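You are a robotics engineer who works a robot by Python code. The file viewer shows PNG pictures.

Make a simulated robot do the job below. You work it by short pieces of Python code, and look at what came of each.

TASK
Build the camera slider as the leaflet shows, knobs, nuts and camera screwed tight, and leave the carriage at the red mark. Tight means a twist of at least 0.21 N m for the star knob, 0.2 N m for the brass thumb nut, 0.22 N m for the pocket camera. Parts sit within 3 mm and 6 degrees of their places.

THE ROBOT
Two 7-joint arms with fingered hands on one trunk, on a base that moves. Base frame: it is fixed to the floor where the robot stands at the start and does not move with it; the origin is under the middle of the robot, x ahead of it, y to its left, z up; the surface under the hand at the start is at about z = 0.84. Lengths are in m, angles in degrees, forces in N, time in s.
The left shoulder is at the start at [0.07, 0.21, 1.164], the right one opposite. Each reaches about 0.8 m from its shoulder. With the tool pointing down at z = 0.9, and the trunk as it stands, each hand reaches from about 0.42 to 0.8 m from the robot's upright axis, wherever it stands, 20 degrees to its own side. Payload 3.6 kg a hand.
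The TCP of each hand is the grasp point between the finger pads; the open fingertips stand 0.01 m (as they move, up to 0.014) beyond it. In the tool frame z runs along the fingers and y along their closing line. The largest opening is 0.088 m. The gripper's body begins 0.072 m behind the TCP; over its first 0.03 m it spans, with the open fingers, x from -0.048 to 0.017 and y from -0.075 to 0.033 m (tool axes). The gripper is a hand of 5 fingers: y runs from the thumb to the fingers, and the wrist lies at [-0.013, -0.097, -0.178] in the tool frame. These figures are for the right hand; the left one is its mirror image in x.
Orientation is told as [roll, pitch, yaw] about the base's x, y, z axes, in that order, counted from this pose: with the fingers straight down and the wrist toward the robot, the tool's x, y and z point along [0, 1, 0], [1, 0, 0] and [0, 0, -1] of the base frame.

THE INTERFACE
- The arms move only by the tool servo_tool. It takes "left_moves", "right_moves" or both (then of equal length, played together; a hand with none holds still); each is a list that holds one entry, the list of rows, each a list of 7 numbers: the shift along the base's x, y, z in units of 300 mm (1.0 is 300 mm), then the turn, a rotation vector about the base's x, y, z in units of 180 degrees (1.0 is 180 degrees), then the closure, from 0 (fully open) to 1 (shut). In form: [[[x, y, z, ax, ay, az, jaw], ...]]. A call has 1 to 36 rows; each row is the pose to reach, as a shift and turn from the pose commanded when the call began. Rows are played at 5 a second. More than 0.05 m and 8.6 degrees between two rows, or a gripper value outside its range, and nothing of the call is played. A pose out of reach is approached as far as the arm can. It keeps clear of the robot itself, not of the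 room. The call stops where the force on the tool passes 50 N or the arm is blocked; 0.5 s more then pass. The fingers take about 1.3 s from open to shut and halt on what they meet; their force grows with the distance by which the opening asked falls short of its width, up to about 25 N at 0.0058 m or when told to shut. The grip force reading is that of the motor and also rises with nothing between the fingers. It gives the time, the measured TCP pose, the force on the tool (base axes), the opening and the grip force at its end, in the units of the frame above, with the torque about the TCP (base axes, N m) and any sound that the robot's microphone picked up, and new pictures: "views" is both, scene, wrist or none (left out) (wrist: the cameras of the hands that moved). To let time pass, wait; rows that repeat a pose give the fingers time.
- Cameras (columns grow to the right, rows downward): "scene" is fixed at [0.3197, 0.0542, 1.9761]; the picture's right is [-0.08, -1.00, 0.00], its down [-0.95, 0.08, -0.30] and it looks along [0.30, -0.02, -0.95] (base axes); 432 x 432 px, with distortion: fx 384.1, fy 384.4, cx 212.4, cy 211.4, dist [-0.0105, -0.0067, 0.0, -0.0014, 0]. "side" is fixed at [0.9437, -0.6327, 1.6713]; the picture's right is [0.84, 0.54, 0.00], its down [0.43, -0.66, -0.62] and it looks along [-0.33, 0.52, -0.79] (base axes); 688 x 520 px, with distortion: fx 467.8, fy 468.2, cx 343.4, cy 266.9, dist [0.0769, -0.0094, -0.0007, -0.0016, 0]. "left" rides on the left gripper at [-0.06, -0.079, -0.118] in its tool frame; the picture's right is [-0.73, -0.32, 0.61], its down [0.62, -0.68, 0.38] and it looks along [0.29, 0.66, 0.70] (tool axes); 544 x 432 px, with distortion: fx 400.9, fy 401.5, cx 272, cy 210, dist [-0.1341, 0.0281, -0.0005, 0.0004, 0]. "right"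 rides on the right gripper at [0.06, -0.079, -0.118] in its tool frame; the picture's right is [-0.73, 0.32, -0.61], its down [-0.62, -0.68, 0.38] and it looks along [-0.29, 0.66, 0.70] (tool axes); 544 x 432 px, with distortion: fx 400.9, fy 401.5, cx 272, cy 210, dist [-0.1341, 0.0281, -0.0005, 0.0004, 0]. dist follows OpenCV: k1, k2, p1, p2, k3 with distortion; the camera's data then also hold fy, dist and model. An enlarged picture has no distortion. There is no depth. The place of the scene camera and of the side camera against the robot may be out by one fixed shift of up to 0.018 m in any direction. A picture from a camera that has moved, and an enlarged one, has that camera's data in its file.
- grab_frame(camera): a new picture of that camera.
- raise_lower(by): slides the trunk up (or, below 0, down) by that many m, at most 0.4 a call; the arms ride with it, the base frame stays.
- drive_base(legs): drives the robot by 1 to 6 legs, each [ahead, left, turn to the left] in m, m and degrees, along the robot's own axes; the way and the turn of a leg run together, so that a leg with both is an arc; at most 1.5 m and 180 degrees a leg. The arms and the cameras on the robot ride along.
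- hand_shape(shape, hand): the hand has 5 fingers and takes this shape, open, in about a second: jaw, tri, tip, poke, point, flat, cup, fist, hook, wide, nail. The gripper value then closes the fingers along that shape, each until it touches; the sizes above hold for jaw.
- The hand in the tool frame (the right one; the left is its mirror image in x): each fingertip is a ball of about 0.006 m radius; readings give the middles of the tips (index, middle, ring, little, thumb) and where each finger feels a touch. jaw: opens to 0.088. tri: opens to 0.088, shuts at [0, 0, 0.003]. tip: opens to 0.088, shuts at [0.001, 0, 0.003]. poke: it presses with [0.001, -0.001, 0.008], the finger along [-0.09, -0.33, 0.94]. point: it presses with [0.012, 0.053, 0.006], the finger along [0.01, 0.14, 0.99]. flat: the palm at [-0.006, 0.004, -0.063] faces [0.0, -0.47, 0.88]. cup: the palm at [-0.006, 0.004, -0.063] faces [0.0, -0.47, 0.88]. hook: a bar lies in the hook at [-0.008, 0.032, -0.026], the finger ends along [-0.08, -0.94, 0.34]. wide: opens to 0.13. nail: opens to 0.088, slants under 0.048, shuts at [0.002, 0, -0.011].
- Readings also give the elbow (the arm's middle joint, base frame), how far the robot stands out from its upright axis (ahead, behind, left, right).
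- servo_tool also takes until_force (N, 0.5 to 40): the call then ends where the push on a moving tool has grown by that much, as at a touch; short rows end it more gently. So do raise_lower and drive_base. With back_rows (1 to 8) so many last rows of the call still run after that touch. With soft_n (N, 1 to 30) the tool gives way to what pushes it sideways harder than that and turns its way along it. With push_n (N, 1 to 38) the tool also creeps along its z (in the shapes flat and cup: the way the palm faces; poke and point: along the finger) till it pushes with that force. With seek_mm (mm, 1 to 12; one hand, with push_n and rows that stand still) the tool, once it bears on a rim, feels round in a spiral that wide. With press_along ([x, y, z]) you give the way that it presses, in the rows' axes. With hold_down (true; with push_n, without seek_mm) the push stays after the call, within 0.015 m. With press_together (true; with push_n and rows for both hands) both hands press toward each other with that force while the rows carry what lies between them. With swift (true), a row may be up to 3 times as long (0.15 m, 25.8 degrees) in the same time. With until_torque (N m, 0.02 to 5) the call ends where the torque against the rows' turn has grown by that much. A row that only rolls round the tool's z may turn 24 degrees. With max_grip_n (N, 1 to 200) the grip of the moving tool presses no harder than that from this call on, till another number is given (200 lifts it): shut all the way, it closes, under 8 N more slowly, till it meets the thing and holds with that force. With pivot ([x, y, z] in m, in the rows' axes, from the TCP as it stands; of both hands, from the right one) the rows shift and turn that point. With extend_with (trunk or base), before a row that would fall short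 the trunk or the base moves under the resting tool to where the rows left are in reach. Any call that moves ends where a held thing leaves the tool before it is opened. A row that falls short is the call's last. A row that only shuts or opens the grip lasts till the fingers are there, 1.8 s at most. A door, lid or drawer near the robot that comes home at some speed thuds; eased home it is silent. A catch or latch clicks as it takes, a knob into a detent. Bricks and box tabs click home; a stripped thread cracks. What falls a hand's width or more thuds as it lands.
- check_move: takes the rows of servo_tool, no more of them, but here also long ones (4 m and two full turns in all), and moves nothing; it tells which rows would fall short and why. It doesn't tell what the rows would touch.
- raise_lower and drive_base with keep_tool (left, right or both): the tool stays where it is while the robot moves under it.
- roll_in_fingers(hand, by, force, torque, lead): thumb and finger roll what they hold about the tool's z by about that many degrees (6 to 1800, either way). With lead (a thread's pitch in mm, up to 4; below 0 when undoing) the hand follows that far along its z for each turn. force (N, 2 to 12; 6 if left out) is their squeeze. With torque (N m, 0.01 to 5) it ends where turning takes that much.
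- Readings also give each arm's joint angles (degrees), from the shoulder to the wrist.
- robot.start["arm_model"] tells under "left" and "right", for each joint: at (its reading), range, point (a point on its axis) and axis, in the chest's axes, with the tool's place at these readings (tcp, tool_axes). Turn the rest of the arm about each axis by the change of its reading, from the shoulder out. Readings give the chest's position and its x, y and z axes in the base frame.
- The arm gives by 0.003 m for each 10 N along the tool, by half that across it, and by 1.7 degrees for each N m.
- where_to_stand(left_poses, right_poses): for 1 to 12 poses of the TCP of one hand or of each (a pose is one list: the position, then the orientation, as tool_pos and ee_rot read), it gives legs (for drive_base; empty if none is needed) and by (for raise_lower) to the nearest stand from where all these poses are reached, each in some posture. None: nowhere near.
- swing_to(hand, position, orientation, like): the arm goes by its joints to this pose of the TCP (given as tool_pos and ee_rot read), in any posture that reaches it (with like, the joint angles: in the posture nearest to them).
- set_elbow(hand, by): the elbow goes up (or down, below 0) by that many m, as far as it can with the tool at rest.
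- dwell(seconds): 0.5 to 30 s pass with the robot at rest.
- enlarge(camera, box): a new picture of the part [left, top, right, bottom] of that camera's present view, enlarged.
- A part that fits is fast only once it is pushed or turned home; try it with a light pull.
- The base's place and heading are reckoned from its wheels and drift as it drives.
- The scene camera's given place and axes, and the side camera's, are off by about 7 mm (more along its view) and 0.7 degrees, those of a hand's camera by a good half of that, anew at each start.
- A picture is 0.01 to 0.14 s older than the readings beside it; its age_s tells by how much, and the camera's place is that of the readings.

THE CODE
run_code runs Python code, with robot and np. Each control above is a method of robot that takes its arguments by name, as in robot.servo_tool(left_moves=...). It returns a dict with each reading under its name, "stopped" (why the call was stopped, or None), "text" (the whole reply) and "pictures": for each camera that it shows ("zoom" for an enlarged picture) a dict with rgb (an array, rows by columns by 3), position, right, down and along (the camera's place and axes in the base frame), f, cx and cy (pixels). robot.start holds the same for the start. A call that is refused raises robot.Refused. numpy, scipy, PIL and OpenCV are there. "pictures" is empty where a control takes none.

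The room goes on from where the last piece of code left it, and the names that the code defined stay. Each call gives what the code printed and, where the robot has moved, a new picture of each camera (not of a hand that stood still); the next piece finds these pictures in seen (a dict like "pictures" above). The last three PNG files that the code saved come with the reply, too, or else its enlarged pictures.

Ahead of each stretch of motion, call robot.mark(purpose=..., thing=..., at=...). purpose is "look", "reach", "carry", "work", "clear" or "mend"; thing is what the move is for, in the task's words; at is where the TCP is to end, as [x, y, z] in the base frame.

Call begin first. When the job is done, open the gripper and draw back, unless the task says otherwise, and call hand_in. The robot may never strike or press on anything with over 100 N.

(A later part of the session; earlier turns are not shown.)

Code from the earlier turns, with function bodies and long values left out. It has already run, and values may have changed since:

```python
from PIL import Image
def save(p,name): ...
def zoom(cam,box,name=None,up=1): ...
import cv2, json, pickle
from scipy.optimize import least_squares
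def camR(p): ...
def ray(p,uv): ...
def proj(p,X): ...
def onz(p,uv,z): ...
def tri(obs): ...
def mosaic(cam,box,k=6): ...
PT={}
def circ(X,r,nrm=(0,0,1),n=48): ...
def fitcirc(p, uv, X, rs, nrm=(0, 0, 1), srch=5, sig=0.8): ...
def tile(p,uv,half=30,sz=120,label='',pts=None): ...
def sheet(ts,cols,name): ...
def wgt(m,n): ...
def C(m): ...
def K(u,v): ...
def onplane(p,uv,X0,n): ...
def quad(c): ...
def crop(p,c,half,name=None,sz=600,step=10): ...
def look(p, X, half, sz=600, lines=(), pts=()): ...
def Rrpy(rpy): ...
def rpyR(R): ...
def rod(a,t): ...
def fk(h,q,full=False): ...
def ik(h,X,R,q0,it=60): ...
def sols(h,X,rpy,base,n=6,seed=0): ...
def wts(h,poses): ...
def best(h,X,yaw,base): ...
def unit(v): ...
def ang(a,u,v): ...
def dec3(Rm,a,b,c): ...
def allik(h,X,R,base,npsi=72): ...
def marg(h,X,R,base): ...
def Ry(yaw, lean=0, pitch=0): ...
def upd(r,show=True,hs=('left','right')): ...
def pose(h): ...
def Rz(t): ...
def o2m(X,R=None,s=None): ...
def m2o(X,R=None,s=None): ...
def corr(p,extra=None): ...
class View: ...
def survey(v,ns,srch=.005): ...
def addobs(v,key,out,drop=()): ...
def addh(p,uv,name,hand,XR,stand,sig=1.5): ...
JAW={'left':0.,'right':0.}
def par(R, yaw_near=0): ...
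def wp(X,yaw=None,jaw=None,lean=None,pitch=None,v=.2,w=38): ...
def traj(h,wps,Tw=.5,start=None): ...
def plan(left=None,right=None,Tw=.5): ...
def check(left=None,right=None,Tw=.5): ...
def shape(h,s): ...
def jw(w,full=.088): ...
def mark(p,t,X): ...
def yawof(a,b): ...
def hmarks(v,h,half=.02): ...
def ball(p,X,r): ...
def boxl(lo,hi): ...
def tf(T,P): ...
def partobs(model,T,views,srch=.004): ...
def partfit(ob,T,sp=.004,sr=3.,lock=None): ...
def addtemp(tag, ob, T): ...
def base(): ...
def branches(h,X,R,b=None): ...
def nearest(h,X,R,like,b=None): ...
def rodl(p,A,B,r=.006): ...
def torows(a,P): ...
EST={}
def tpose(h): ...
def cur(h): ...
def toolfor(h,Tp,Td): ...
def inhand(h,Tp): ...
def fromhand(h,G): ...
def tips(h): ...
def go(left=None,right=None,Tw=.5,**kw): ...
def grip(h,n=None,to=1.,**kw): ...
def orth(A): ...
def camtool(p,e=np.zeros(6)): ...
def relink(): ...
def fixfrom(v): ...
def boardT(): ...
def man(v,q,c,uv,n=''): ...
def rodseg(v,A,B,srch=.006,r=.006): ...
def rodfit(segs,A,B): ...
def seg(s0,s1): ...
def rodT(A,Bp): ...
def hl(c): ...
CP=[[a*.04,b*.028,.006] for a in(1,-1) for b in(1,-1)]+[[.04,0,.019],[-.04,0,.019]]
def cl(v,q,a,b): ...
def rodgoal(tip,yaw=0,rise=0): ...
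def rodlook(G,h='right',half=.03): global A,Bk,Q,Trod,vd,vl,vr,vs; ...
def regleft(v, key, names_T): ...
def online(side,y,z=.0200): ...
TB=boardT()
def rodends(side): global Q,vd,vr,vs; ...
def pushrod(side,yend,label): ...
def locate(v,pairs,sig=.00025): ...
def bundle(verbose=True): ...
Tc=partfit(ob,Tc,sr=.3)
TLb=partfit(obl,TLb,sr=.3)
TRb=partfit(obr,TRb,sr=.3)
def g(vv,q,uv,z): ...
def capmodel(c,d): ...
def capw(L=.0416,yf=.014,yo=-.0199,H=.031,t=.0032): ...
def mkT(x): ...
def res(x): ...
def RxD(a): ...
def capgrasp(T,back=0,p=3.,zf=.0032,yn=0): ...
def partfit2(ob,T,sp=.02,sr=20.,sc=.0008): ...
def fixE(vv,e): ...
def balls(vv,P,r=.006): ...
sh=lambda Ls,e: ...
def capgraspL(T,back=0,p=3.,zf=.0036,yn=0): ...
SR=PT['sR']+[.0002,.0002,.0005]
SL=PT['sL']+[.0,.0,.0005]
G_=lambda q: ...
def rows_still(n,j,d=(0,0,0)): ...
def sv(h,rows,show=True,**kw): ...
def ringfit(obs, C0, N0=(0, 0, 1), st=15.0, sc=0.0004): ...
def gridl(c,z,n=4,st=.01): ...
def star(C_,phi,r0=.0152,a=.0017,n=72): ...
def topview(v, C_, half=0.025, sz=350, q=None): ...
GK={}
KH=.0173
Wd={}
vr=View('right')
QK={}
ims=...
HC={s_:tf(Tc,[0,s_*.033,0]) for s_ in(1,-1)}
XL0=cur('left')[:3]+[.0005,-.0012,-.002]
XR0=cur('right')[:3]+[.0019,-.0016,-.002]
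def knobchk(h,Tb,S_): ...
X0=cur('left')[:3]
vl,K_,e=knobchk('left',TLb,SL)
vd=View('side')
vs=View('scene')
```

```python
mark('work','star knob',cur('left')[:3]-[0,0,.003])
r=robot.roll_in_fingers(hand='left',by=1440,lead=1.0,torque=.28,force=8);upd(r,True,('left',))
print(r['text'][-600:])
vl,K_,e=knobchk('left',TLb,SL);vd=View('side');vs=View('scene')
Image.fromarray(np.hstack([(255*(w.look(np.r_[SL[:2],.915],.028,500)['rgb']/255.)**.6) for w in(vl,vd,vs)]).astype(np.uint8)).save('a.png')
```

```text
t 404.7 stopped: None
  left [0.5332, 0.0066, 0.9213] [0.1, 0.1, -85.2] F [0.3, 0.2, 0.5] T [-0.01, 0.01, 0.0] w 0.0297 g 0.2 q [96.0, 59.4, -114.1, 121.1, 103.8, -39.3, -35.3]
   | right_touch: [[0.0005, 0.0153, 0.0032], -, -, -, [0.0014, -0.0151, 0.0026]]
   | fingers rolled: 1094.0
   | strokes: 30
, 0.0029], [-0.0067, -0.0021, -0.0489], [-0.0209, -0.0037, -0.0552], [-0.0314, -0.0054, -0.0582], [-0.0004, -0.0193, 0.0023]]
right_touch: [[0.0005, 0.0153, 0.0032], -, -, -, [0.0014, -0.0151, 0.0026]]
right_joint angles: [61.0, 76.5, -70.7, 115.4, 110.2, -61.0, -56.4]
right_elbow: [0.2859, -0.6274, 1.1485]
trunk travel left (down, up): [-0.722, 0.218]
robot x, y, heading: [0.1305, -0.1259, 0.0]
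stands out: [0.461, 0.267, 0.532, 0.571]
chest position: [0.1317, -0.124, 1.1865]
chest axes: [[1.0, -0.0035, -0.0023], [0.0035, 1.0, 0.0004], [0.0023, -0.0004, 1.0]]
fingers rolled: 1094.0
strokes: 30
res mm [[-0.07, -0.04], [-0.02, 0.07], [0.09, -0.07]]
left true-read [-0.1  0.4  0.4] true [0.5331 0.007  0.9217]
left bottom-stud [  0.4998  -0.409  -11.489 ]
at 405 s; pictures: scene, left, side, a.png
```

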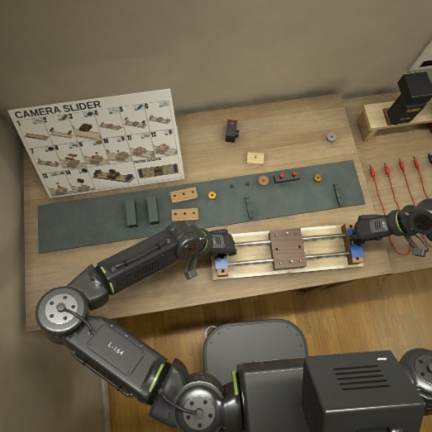

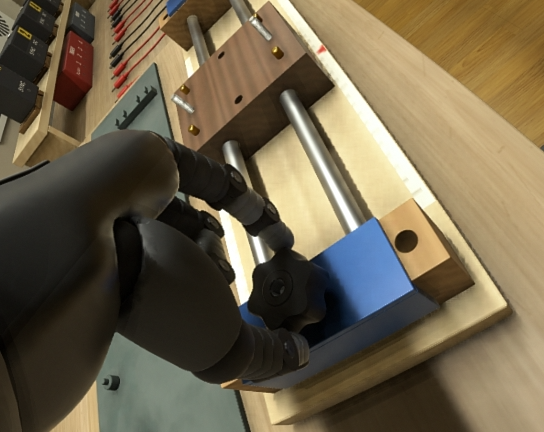

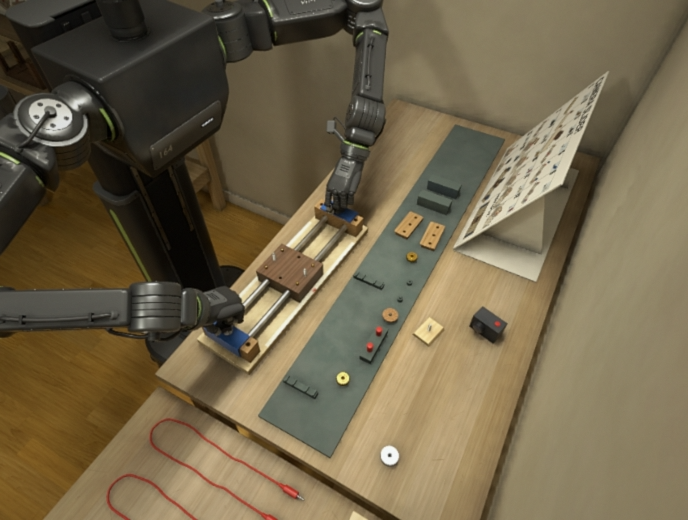

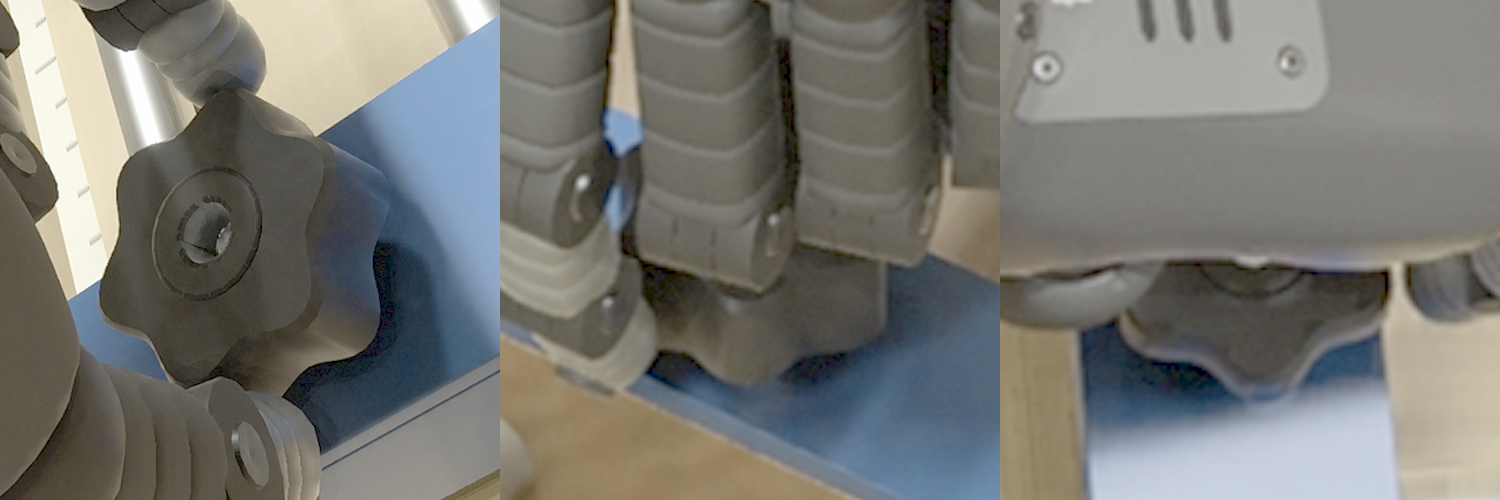

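```python
def onaxis(v,u,S_):
    c=v.c();d=ray(c,u);d=d[1] if isinstance(d,tuple) else d;o=np.array(c['position'])
    t=((S_[:2]-o[:2])@d[:2])/(d[:2]@d[:2]);P_=o+t*d;return P_[2],np.linalg.norm(P_[:2]-S_[:2])
u=vl.fit(np.r_[SL[:2],.924],.007,.003)[0];print(onaxis(vl,u,SL));u=vl.fit(np.r_[SL[:2],.924],.0032,.003)[0];print(onaxis(vl,u,SL))
print(r['text'][:900])
```

```text
(np.float64(0.923946318667284), np.float64(8.045202462855158e-05))
(np.float64(0.9230523856183105), np.float64(1.600580119729682e-05))
t: 404.7
left_tool_pos: [0.5332, 0.0066, 0.9213]
left_ee_rot: [0.1, 0.1, -85.2]
left_ft_force: [0.3, 0.2, 0.5]
left_ft_torque: [-0.01, 0.01, 0.0]
left_grip_width: 0.0297
left_finger_force: 0.2
left_shape: tip
left_fingertips: [[-0.0082, 0.0209, 0.004], [0.0072, -0.0033, -0.0423], [0.0207, -0.0047, -0.049], [0.0316, -0.0064, -0.0551], [0.0068, -0.0216, 0.0027]]
left_joint angles: [96.0, 59.4, -114.1, 121.1, 103.8, -39.3, -35.3]
left_elbow: [0.3806, 0.3368, 1.1941]
right_tool_pos: [0.5349, -0.3728, 0.9358]
right_ee_rot: [-0.3, 0.1, 85.0]
right_ft_force: [-0.6, -0.1, 0.4]
right_ft_torque: [0.0, -0.04, 0.04]
right_grip_width: 0.0235
right_finger_force: 7.5
right_shape: tip
right_fingertips: [[-0.0001, 0.0179, 0.0029], [-0.0067, -0.0021, -0.0489], [-0.0209, -0.0037, -0.0552], [-0.0314, -0.0054, -0.0582], [-0.0004, -0.0193, 0.0023]]
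right_touch: [[0.0005, 0.0153, 0.0032], -, -, -, [0.0014, -0.
at 405 s; pictures: 1106_zoom.png
```

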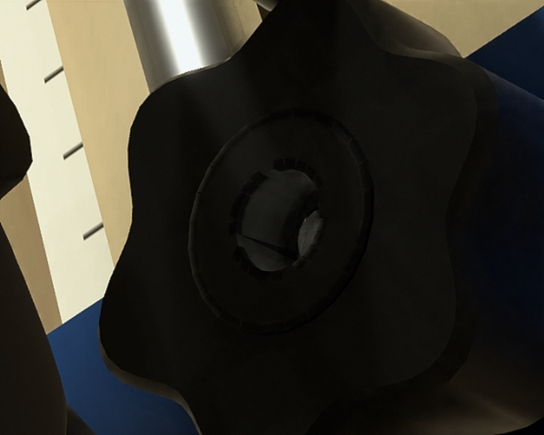

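```python
r=robot.roll_in_fingers(hand='left',by=720,lead=1.0,torque=.28,force=8);upd(r,True,('left',))
print(r['text'][-400:])
vl,K_,e=knobchk('left',TLb,SL);vd=View('side');vs=View('scene')
u=vl.fit(np.r_[SL[:2],.924],.007,.003)[0];print(onaxis(vl,u,SL))
Image.fromarray(np.hstack([(255*(w.look(np.r_[SL[:2],.915],.028,500)['rgb']/255.)**.6) for w in(vl,vd,vs)]).astype(np.uint8)).save('a.png')
```

```text
t 443.0 stopped: None
  left [0.5331, 0.0059, 0.922] [0.1, 0.1, -85.2] F [-0.1, -0.7, 0.5] T [0.01, 0.0, -0.01] w 0.0332 g 0.1 q [95.8, 59.3, -114.1, 121.1, 103.7, -39.3, -35.4]
   | left_mean force: [0.25, 0.64, 0.0]
   | right_mean force: [-0.07, -0.09, -0.14]
   | right_touch: [[0.0006, 0.0157, 0.0032], -, -, -, [0.0011, -0.015, 0.0024]]
   | fingers rolled: 736.0
   | strokes: 18
]]
right_joint angles: [61.0, 76.5, -70.7, 115.4, 110.2, -61.0, -56.4]
right_elbow: [0.2859, -0.6274, 1.1485]
trunk travel left (down, up): [-0.722, 0.218]
robot x, y, heading: [0.1305, -0.1259, 0.0]
stands out: [0.461, 0.267, 0.532, 0.571]
chest position: [0.1317, -0.124, 1.1865]
chest axes: [[1.0, -0.0034, -0.0023], [0.0034, 1.0, 0.0004], [0.0023, -0.0004, 1.0]]
fingers rolled: 736.0
strokes: 18
res mm [[0.06, 0.23], [-3.83, -0.25], [2.37, -0.04]]
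left true-read [-3.   6.   3.6] true [0.5301 0.0119 0.9256]
left bottom-stud [-2.504   4.518  -7.6387]
(np.float64(0.9289628586070262), np.float64(0.0014555234083248447))
at 443 s; pictures: scene, left, side, a.png
```

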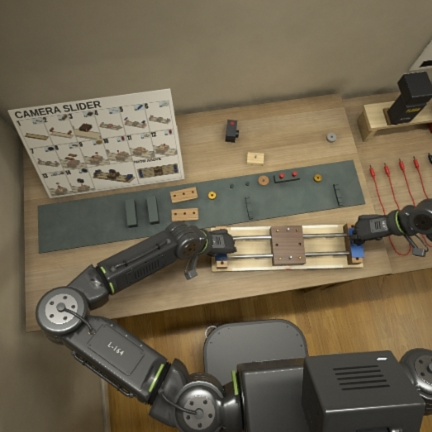

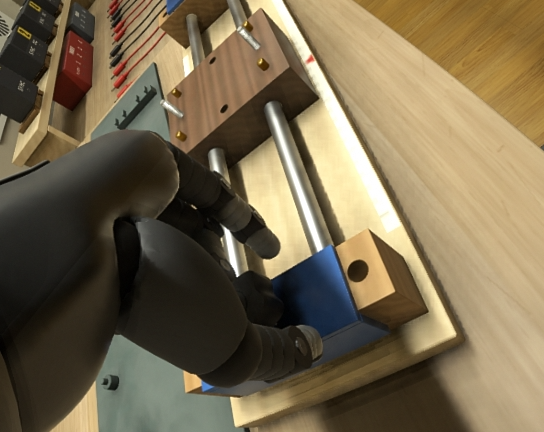

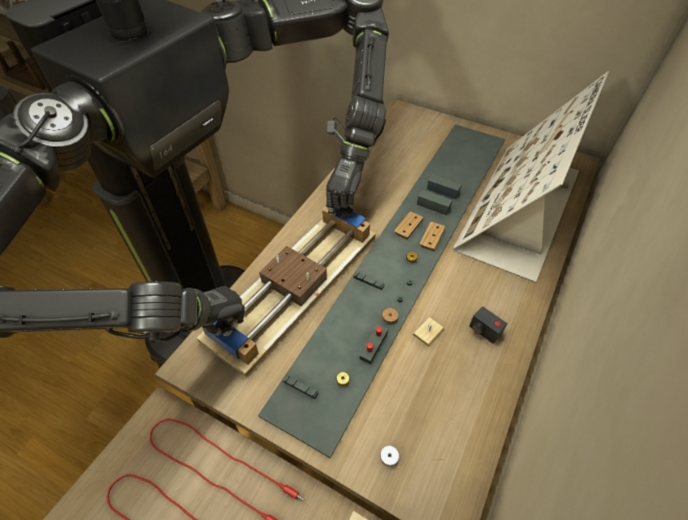

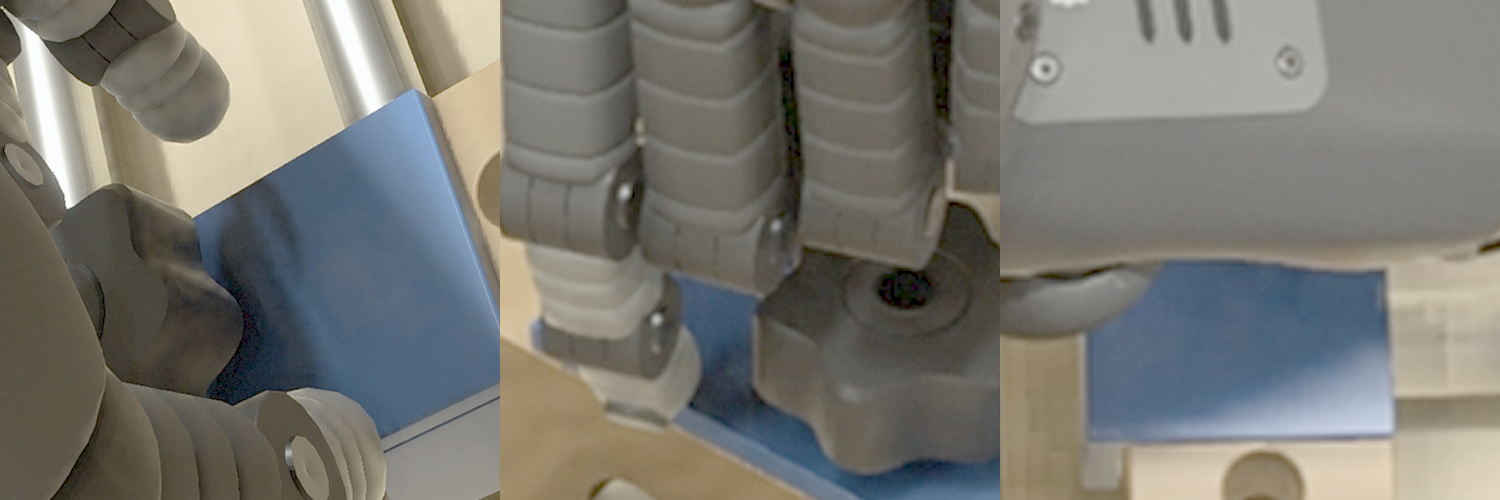

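```python
EST.pop('left',None)
OLD=dict(TLb=TLb,TRb=TRb,Tc=Tc,SL=SL.copy(),SR=SR.copy(),TB=TB,mkN=PT['mkN'].copy(),mkF=PT['mkF'].copy())
BP=np.array([.5317,-.1825,0])
def mv(x,P): return (np.array(P)-BP)@Rz(x[2]).T+BP+[x[0],x[1],0]
def mvT(x,T): return (mv(x,T[0]),Rz(x[2])@T[1])
BL={'Ln':(tf(OLD['TLb'],[-.047,0,0]),.0045),'Lf':(tf(OLD['TLb'],[.047,0,0]),.0045),'Rn':(tf(OLD['TRb'],[-.047,0,0]),.0045),'Rf':(tf(OLD['TRb'],[.047,0,0]),.0045),'cl':(tf(OLD['Tc'],[0,.033,0]),.0035),'cr':(tf(OLD['Tc'],[0,-.033,0]),.0035)}
vd=View('side');vs=View('scene')
x=np.array([.0095,0,np.radians(-3.2)])
ts=[];OB=[]
for v in(vd,vs):
    for n,(P_,r_) in BL.items():
        Pn=mv(x,P_);uvv,rr,s_,q,uv=v.fit(Pn,r_,.006);px=q['f']/np.dot(Pn-q['position'],q['along'])
        t=tile(q,uv,.011*px,130,'%d %s %s'%(len(OB),v.cam[:2],n));d=(onz(v.c(),uvv,Pn[2])-P_)*1e3;cv2.putText(t,'%.1f %.1f s%.1f'%(d[0],d[1],s_),(2,124),0,.4,(255,255,0),1);ts.append(t);OB.append((v,n,uvv))
sheet(ts,6,'a.png')
```

```text
at 443 s; pictures: a.png
```

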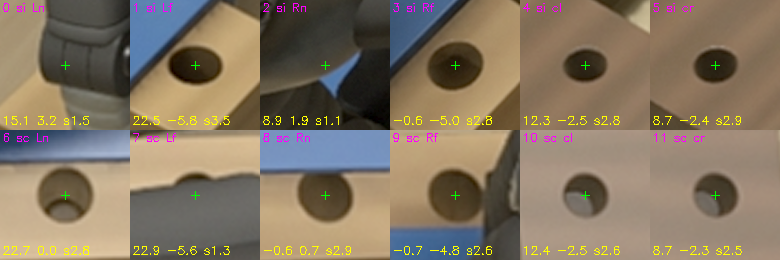

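```python
def boardfit(OB,x0):
    def res(x): return np.concatenate([(onz(v.c(),u,BL[n][0][2])-mv(x,BL[n][0]))[:2] for v,n,u in OB])*1e3
    s=least_squares(res,x0,x_scale=1e-3,loss='soft_l1',f_scale=.3);print('board shift mm',(s.x[:2]*1e3).round(1),'turn',np.degrees(s.x[2]).round(2),'res',res(s.x).round(1).tolist());return s.x
def setboard(x):
    global BX,TLb,TRb,Tc,SL,SR,TB,HC
    BX=np.array(x);TLb=mvT(x,OLD['TLb']);TRb=mvT(x,OLD['TRb']);Tc=mvT(x,OLD['Tc']);TB=mvT(x,OLD['TB']);SL=mv(x,OLD['SL']);SR=mv(x,OLD['SR']);HC={s_:tf(Tc,[0,s_*.033,0]) for s_ in(1,-1)}
setboard(boardfit([OB[i] for i in(1,3,4,5,6,8,9,10,11)],x));print(SL,SR)
KT=np.r_[SL[:2],.9236]
u=vd.fit(KT,.007,.003)[0];print(onaxis(vd,u,SL))
vl,_,_=knobchk('left',TLb,SL)
sheet([topview(vd,KT),topview(vl,KT),G_(vd.look(KT,.04,350)).astype(np.uint8)],3,'a.png')
print(tips('left')[[0,4]]-KT, cur('left'))
```

```text
board shift mm [10.8 -2.4] turn -3.48 res [0.3, -0.2, 0.2, -0.0, -0.5, -0.0, -0.1, 0.1, 0.2, -0.0, 0.1, -0.1, 0.1, 0.1, -0.4, 0.0, -0.1, 0.1]
[0.5549 0.0047 0.9181] [ 0.5307 -0.3743  0.9181]
(np.float64(0.9196092743177171), np.float64(0.001090010631568319))
res mm [[-0.04, -0.17], [-0.12, 0.21], [0.17, -0.07]]
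left true-read [ 0.1  1.4 -0.8] true [0.5332 0.0073 0.9212]
left bottom-stud [-21.72     2.6913 -12.0428]
[[-0.0211 -0.0202 -0.0063]
 [-0.0224  0.0257 -0.0046]] [  0.5332   0.0073   0.9212 -85.0973   0.1389   0.0873   1.    ]
at 443 s; pictures: a.png
```

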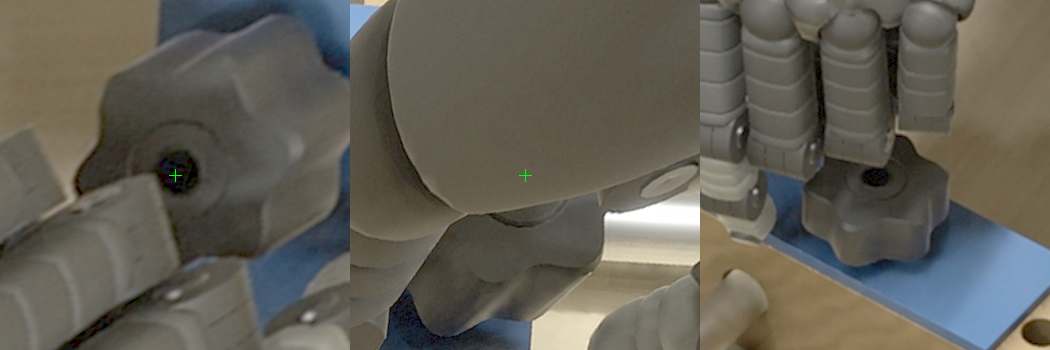

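```python
X0=cur('left')[:3];JAW['left']=jw(.033)
XT=np.r_[SL[:2],.9203]-Ry(-52)@np.array([0,.0004,0])
mark('reach','star knob',XT)
r=go(left=[wp(X0+[.002,0,.016],v=.05,jaw=jw(.05))],Tw=.2,show=False)
shape('left','tri')
r=go(left=[wp(XT+[0,0,.014],yaw=-52,lean=0,pitch=0,jaw=jw(.05),v=.05),wp(XT,jaw=jw(.044),v=.03)],Tw=.3)
def fixboard(h):
    v=View(h);Tb=TLb if h=='left' else TRb
    P_=[(tf(Tb,[-.047,0,0]),.0045),(HC[1],.0035),(HC[-1],.0035)]
    locate(v,[(p,v.fit(p,r_,.003)[0]) for p,r_ in P_ if v.inside(p,8)]);return v
vl=fixboard('left');X,R=tpose('left');KT=np.r_[SL[:2],.9232];print('knob in tool',R.T@(KT-X)*1e3)
u=vl.fit(KT,.0032,.003)[0];print('seen',R.T@(onz(vl.c(),u,KT[2])-X)*1e3)
sheet([topview(vl,KT,.025,500),G_(vl.look(KT,.035,500)).astype(np.uint8)],2,'a.png')
```

```text
left tri 0.0853 [[-0.0074, 0.0459, 0.0029], [0.0065, 0.045, 0.004], [0.0206, -0.0052, -0.0467], [0.0305, -0.0068, -0.0516], [0.0002, -0.0499, 0.001]]
t 447.2 stopped: None
  left [0.5537, 0.0066, 0.9213] [-0.2, 0.2, -51.9] F [-0.3, 0.0, -0.2] T [-0.02, 0.01, -0.02] w 0.0442 g 0.0 q [95.7, 60.0, -115.5, 128.2, 62.1, -37.6, 27.9]
   | right_touch: [[0.002, 0.0151, 0.0031], -, -, -, [0.0015, -0.0151, 0.0022]]
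   | left joints allow a turn about the tool's z of: [180.0, -150.0]
res mm [[0.27, -0.08], [-0.18, 0.03]]
left true-read [ 0.3 -0.1 -1.5] true [0.554  0.0065 0.9198]
knob in tool [-0.4947  1.9359 -3.3626]
seen [-0.2868  2.2421 -3.3643]
at 447 s; pictures: scene, left, side, a.png
```

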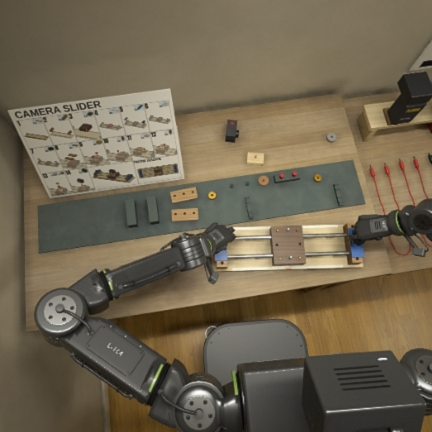

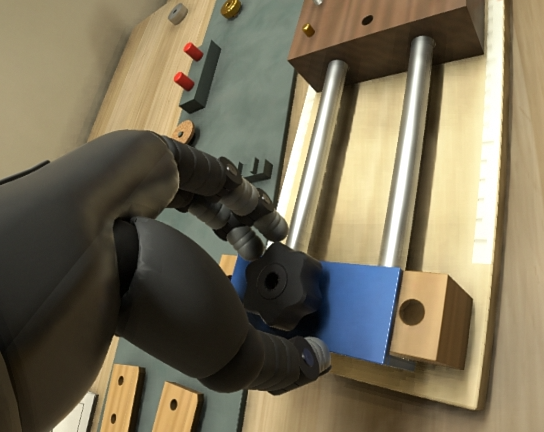

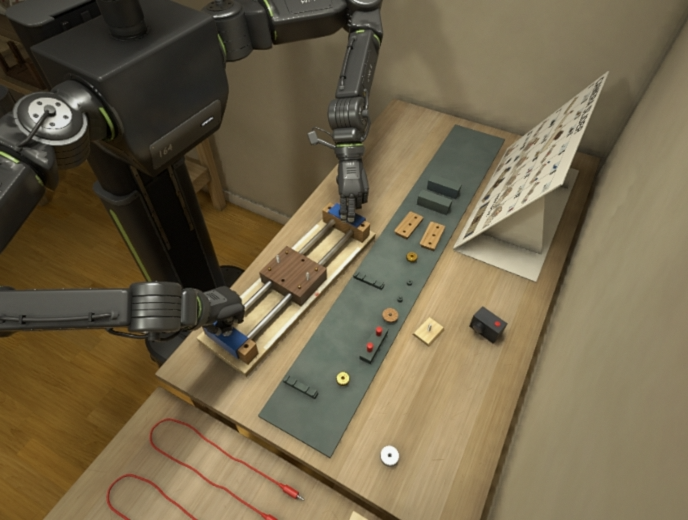

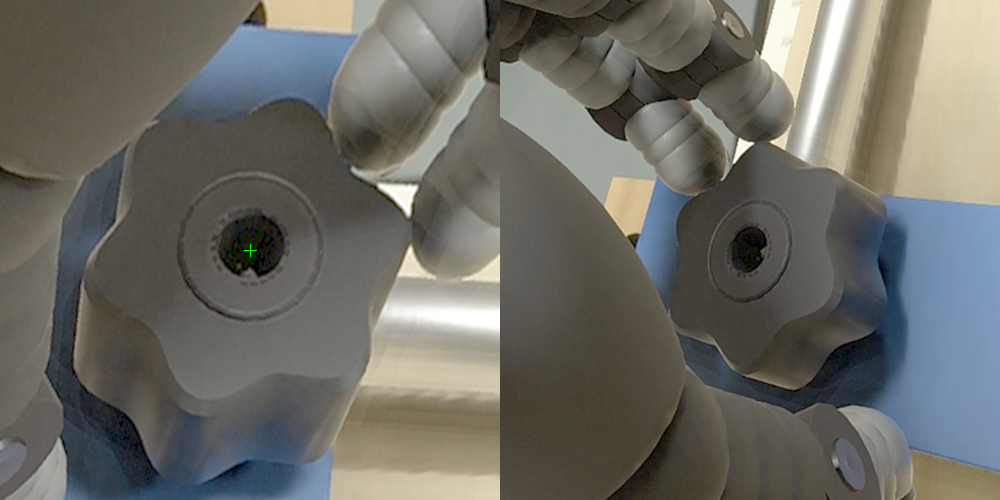

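```python
X0=cur('left')[:3]+R[:,1]*.0014-R[:,0]*.0003
r=go(left=[wp(X0,v=.01,jaw=jw(.037))],Tw=.2,show=False)
r=grip('left',18)
def twist(h,deg,step,tq,pivot=None,**kw):
    n=int(round(abs(deg)/step));rows=[[[0,0,0,0,0,-(i+1)*deg/n/180,JAW[h]] for i in range(n)]]
    y0=cur(h)[3]
    if pivot is not None: kw['pivot']=[float(a) for a in pivot]
    r=robot.servo_tool(**{h+'_moves':rows},views='none',until_torque=tq,**kw);upd(r,True,(h,));print('turned',round(y0-cur(h)[3],1));return r
def meanT(h,n=4):
    r=robot.dwell(seconds=.5);upd(r,False);print({k:r[k] for k in r if k.startswith(h) and('force' in k or 'torque' in k)});return r
mark('work','star knob',X0)
if np.linalg.norm(r['left_ft_force'][:2])<4:
    r=twist('left',72,2,.26)
vl=View('left');sheet([topview(vl,KT,.025,500),G_(vl.look(KT,.035,500)).astype(np.uint8)],2,'a.png')
```

```text
t 450.5 stopped: None
  left [0.5542, 0.0042, 0.9205] [-0.3, 0.2, -51.9] F [-3.6, -1.4, -0.7] T [-0.01, 0.05, 0.01] w 0.023 g 18.1 q [95.5, 59.6, -115.4, 128.0, 62.0, -37.7, 28.2]
   | left_mean force: [-0.61, -0.5, 0.0]
   | left_touch: [[-0.0048, 0.0139, 0.0034], [0.0068, 0.0152, 0.003], -, -, [0.0002, -0.0139, 0.002]]
   | right_mean force: [0.11, 0.13, -0.11]
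   | right_touch: [[0.0004, 0.0151, 0.0037], -, -, -, [0.0001, -0.0156, 0.0024]]
   | left joints allow a turn about the tool's z of: [180.0, -150.0]
   tips [[-0.0078, 0.0167, 0.0025], [0.0066, 0.0179, 0.0035], [0.0217, -0.0048, -0.0537], [0.0311, -0.0058, -0.0587], [-0.0013, -0.0181, 0.0022]]
t 457.9 stopped: stopped in row 25 (left hand): the torque grew by the amount asked; the commanded pose is now the measured one
  left [0.5555, 0.0044, 0.9198] [-0.3, 0.0, -96.8] F [1.3, -2.2, 0.1] T [0.0, 0.03, 0.23] w 0.0212 g 18.1 q [91.2, 54.8, -107.4, 111.2, 115.6, -48.6, -55.0]
   | left_touch: [[-0.0056, 0.015, 0.0029], [0.0068, 0.0152, 0.0029], -, -, [0.0009, -0.0137, 0.0014]]
   | right_touch: [[0.0009, 0.0149, 0.0037], -, -, -, [0.0011, -0.0156, 0.0019]]
   | left joints allow a turn about the tool's z of: [130.0, -190.0]
   | stopped in row 25 (left hand): the torque grew by the amount asked; the commanded pose is now the measured one
turned 44.9
at 458 s; pictures: scene, left, side, a.png
```

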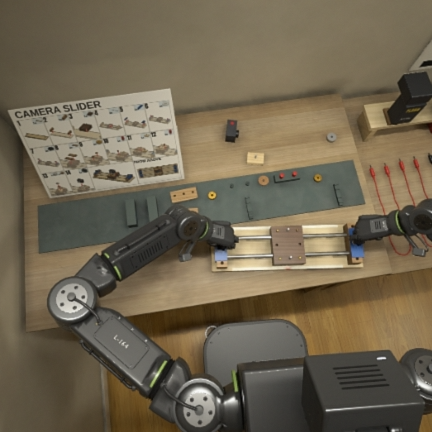

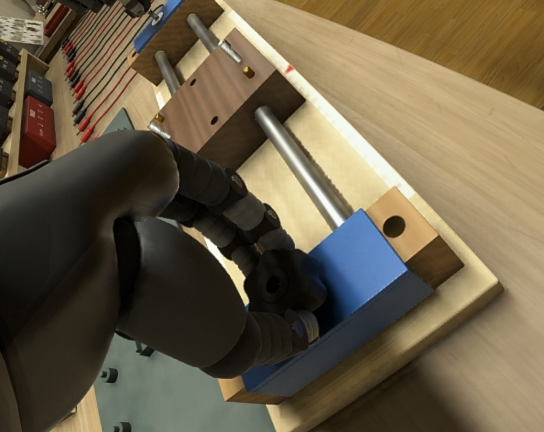

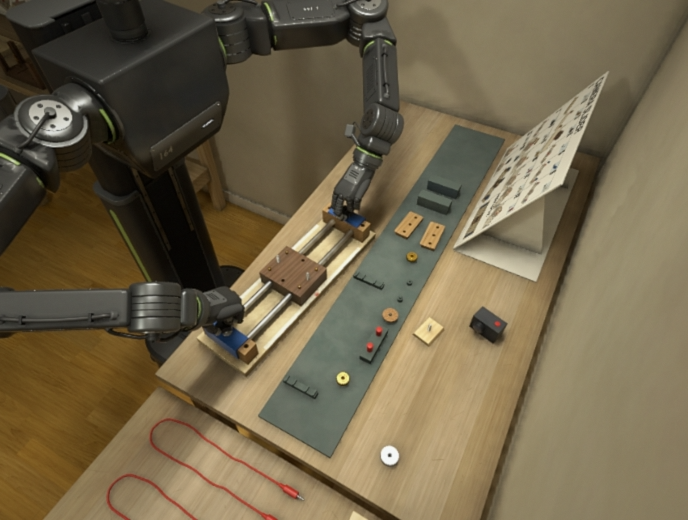

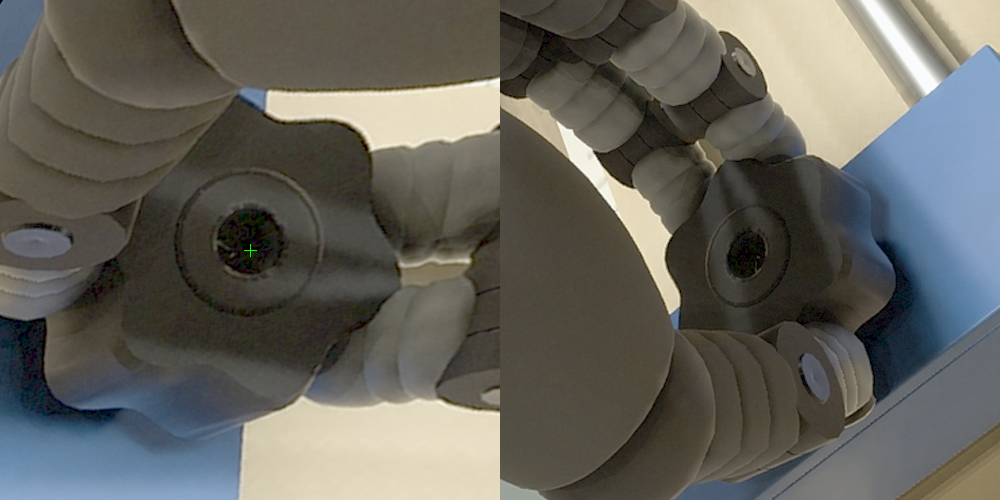

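```python
r=twist('left',20,1.5,.08,max_grip_n=23)
vl=View('left');sheet([topview(vl,KT,.025,500),G_(vl.look(KT,.035,500)).astype(np.uint8)],2,'a.png')
```

```text
t 462.7 stopped: None
  left [0.5559, 0.0047, 0.9199] [-0.2, -0.1, -116.5] F [0.7, 0.7, -0.2] T [0.03, 0.01, 0.33] w 0.0206 g 23.3 q [88.1, 49.7, -102.8, 103.7, 122.1, -62.2, -75.1]
   | left_touch: [[-0.005, 0.0128, 0.003], [0.0071, 0.0141, 0.0035], -, -, [0.0003, -0.0139, 0.0031]]
   | right_touch: [[0.0004, 0.0149, 0.0036], -, -, -, [0.0006, -0.0146, 0.0022]]
   | left joints allow a turn about the tool's z of: [110.0, -210.0]
turned 19.7
at 463 s; pictures: scene, left, side, a.png
```

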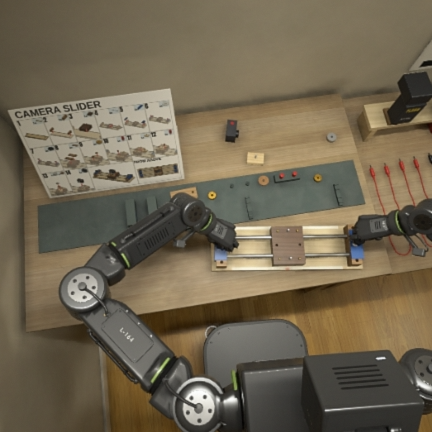

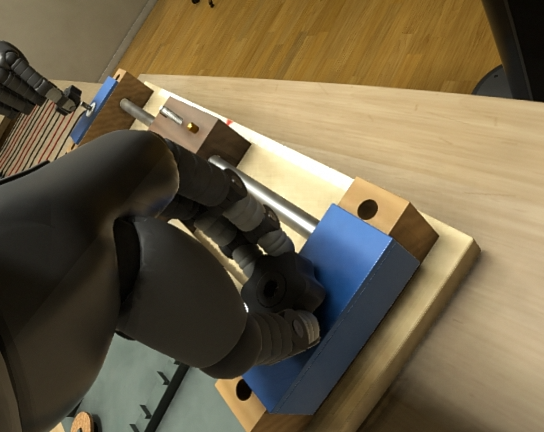

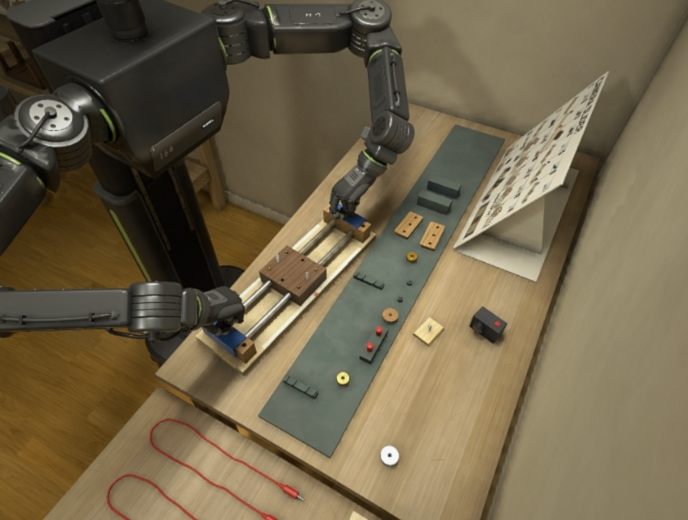

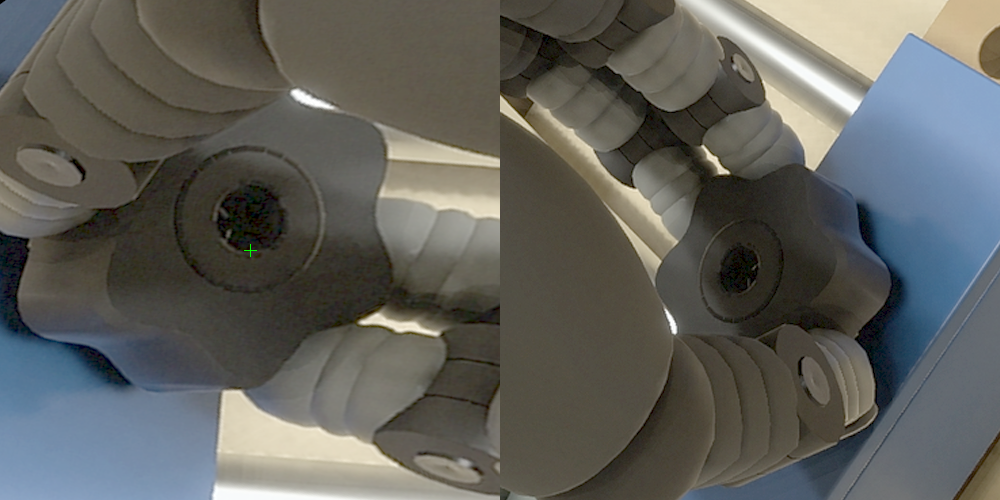

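```python
X0=cur('left')[:3];JAW['left']=jw(.022)
r=go(left=[wp(X0+[0,0,.0001],v=.001,jaw=jw(.036))],Tw=.2)
def boardscan(x,views,srch=.006):
    ts=[];OB=[]
    for v in views:
        for n,(P_,r_) in BL.items():
            Pn=mv(x,P_)
            if not v.inside(Pn,8): continue
            uvv,rr,s_,q,uv=v.fit(Pn,r_,srch);px=q['f']/np.dot(Pn-q['position'],q['along'])
            t=tile(q,uv,.011*px,130,'%d %s %s'%(len(OB),v.cam[:2],n));d=(onz(v.c(),uvv,Pn[2])-Pn)*1e3;cv2.putText(t,'%.1f %.1f s%.1f'%(d[0],d[1],s_),(2,124),0,.4,(255,255,0),1);ts.append(t);OB.append((v,n,uvv,s_))
    sheet(ts,6,'c.png');return OB
vd=View('side');vs=View('scene')
OB=boardscan(BX+[-.001,0,np.radians(-1)],(vd,vs),.007)
x=boardfit([o[:3] for o in OB if o[3]>2.1],BX)
```

```text
t 464.4 stopped: None
  left [0.5558, 0.0049, 0.9197] [-0.3, -0.1, -117.1] F [0.3, 0.0, 0.3] T [0.01, -0.03, 0.0] w 0.0348 g 0.1 q [88.0, 49.5, -102.8, 103.4, 122.3, -62.7, -75.8]
   | right_touch: [[0.0007, 0.0148, 0.0028], -, -, -, [0.0007, -0.015, 0.0021]]
   | left joints allow a turn about the tool's z of: [110.0, -210.0]
board shift mm [ 9.3 -2.2] turn -4.64 res [0.2, -0.2, 0.3, -0.0, -0.3, -0.0, -0.0, 0.0, 0.1, 0.1, -0.0, -0.1, -0.5, 0.2, 0.0, 0.1]
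at 464 s; pictures: scene, left, side, c.png
```

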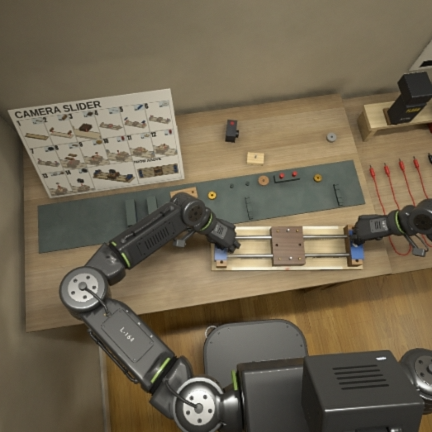

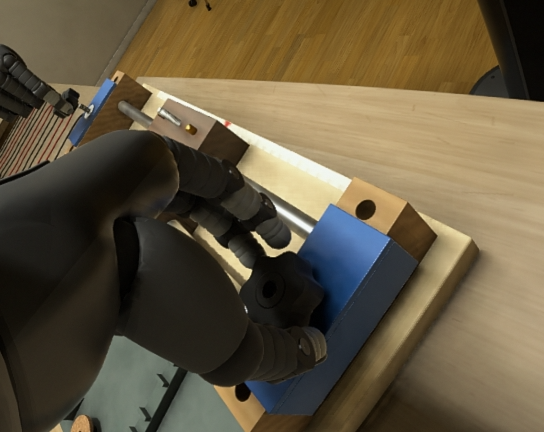

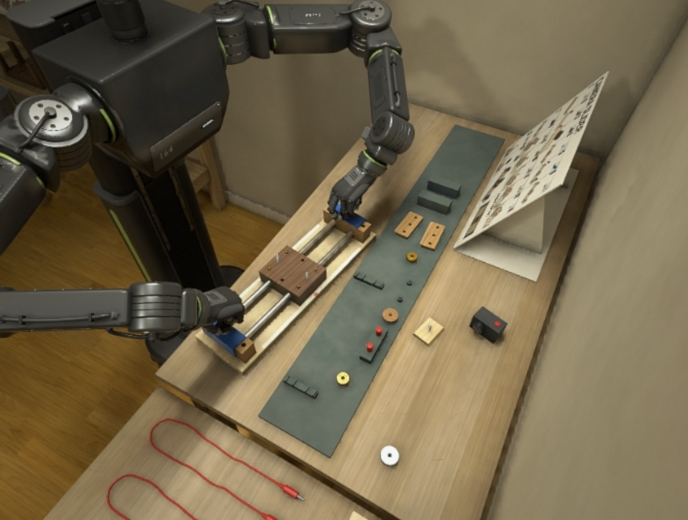

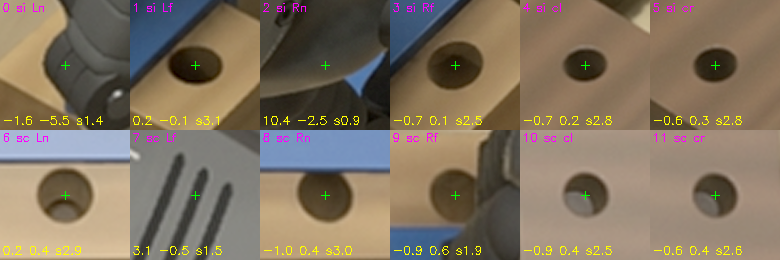

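```python
setboard(x);vl=fixboard('left');X,R=tpose('left');e=R.T@(np.r_[SL[:2],.923]-X);print('knob in tool',e*1e3)
vr=fixboard('right');Xr_,Rr_=tpose('right');K_=Xr_+Rr_@GK['right'];u=vr.fit(K_,.0032,.002)[0];K2=onplane(vr.c(),u,K_,Rr_[:,2]);print('right knob in hand',Rr_.T@(K2-Xr_)*1e3,GK['right']*1e3)
GK['right']=Rr_.T@(K2-Xr_);d=SR-(K2+Rr_[:,2]*KH);print(d*1e3)
mark('carry','star knob',Xr_+[d[0],d[1],0])
r=go(left=[wp(X+R[:,0]*e[0]+R[:,1]*(e[1]-.0005),v=.01)],right=[wp(Xr_+[d[0],d[1],0],v=.015)],Tw=.3,show=False)
r=grip('left',10)
vd=View('side');vs=View('scene');OB=boardscan(BX,(vd,vs),.003);setboard(boardfit([o[:3] for o in OB if o[3]>2.1],BX))
vr,K_,e=knobchk('right',TRb,SR)
L_=[circ(K_,.007),circ(K_,.0032),circ(SR,.002),circ(np.r_[SR[:2],.9063],.009)]
Image.fromarray(np.hstack([(255*(w.look(K_-[0,0,.012],.028,500,lines=L_)['rgb']/255.)**.6) for w in(vr,vd,vs)]).astype(np.uint8)).save('a.png')
```

```text
res mm [[0.04, -0.08], [-3.94, -0.57], [1.19, 3.7]]
left true-read [-0.5  0.4  0.5] true [0.5553 0.0053 0.9202]
knob in tool [ 1.9726 -0.3305 -2.7688]
res mm [[-0.07, -0.05], [0.19, 0.13], [-0.12, -0.03]]
right true-read [-1.   0.3 -0.1] true [ 0.5339 -0.3726  0.9356]
right knob in hand [ 2.3258 -0.0472 -2.4   ] [ 2.389   0.0356 -2.4   ]
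[-6.1988 -1.2705 -2.5394]
t 466.9 stopped: None
  left [0.5556, 0.0048, 0.9208] [-0.3, -0.2, -117.1] F [0.8, -0.2, -0.1] T [0.0, 0.05, 0.03] w 0.0237 g 6.6 q [87.9, 49.4, -102.6, 103.0, 122.4, -62.9, -75.9]
   | left_mean force: [-0.24, -0.13, 0.13]
   | left_touch: [[-0.0055, 0.0138, 0.0034], [0.0056, 0.0147, 0.0033], -, -, [0.0011, -0.0139, 0.0032]]
   | right_mean force: [-0.25, -0.08, -0.2]
   | right_touch: [[0.0012, 0.0145, 0.0023], -, -, -, [0.001, -0.015, 0.0016]]
   | left joints allow a turn about the tool's z of: [110.0, -210.0]
   tips [[-0.0084, 0.018, 0.003], [0.0073, 0.0189, 0.0027], [0.0214, -0.0051, -0.0513], [0.0304, -0.0069, -0.0563], [-0.0013, -0.0187, 0.0032]]
board shift mm [ 9.3 -2.1] turn -4.64 res [0.3, -0.3, 0.3, -0.1, -0.4, -0.0, -0.1, 0.1, 0.1, 0.0, 0.0, -0.1, 0.0, 0.1, -0.4, 0.0, -0.0, 0.1]
res mm [[-0.13, -0.21], [0.19, 0.2], [-0.11, -0.0]]
right true-read [ 0.3  0.5 -0.1] true [ 0.5284 -0.3732  0.9355]
right bottom-stud [0.7474 0.6907 2.4879]
at 467 s; pictures: scene, right, left, side, c.png, a.png
```

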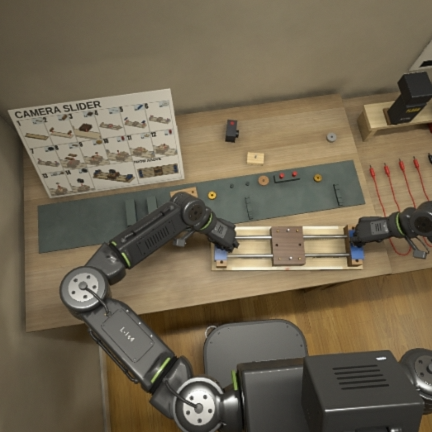

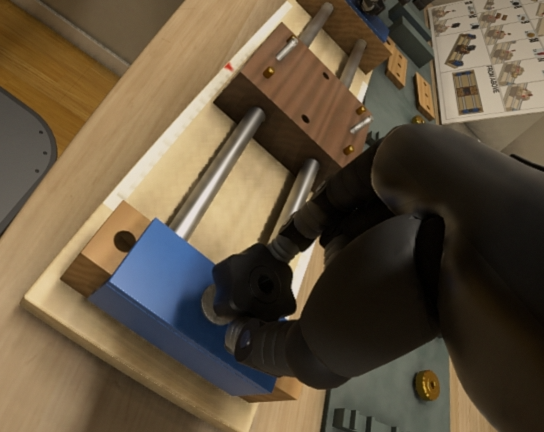

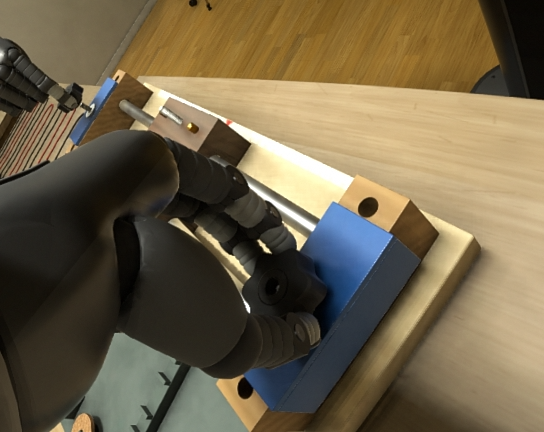

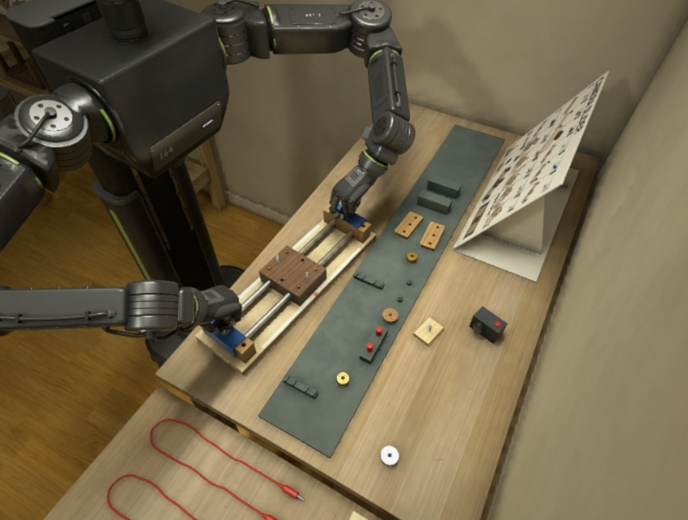

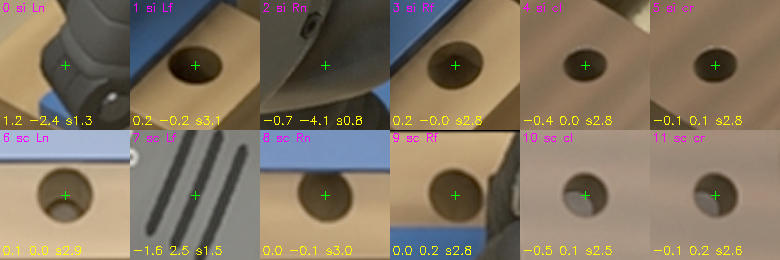

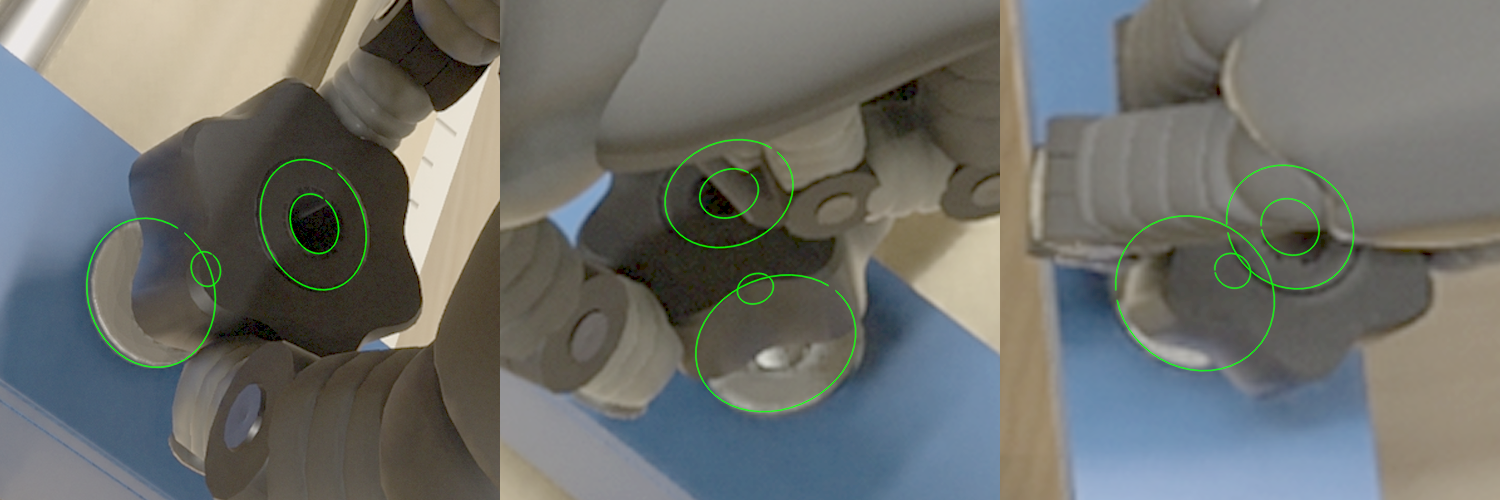

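```python
X0=cur('right')[:3];dd=np.array([-.0003,-.0006,0])
mark('carry','star knob',X0+[0,0,-.0115])
r=go(right=[wp(X0+dd+[0,0,-.001],v=.005),wp(X0+dd+[0,0,-.0125],v=.008)],Tw=.2,until_force=3)
vr,K_,e=knobchk('right',TRb,SR)
u=vr.fit(K_,.007,.003)[0];print(onaxis(vr,u,SR))
Image.fromarray(np.hstack([(255*(w.look(K_-[0,0,.012],.028,500)['rgb']/255.)**.6) for w in(vr,View('side'),View('scene'))]).astype(np.uint8)).save('a.png')
```

```text
t 469.4 stopped: stopped in row 10 (right hand): the force on the tool changed by as much as was asked; the commanded pose now lies on the row's line, as far along as the tool got
  right [0.5283, -0.376, 0.9251] [-0.3, 0.0, 85.0] F [0.8, 1.5, -0.4] T [0.04, 0.0, -0.01] w 0.0253 g 7.4 q [60.9, 77.5, -72.7, 116.1, 110.0, -59.2, -57.4]
   | left_touch: [[-0.0055, 0.0139, 0.003], [0.0057, 0.0156, 0.0027], -, -, [0.001, -0.0135, 0.0033]]
   | right_touch: [[0.0005, 0.0154, 0.0025], -, -, -, [0.0017, -0.0138, 0.0019]]
   | right joints allow a turn about the tool's z of: [100.0, -100.0]
   | stopped in row 10 (right hand): the force on the tool changed by as much as was asked; the commanded pose now lies on the row's line, as far along as the tool got
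res mm [[-0.06, -0.16], [0.2, 0.1], [-0.09, -0.02]]
right true-read [-0.2  2.  -0.8] true [ 0.5281 -0.374   0.9243]
right bottom-stud [ 0.4686 -0.105  -8.6988]
(np.float64(0.927266437468739), np.float64(0.00017258400948019488))
at 469 s; pictures: scene, right, side, a.png
```

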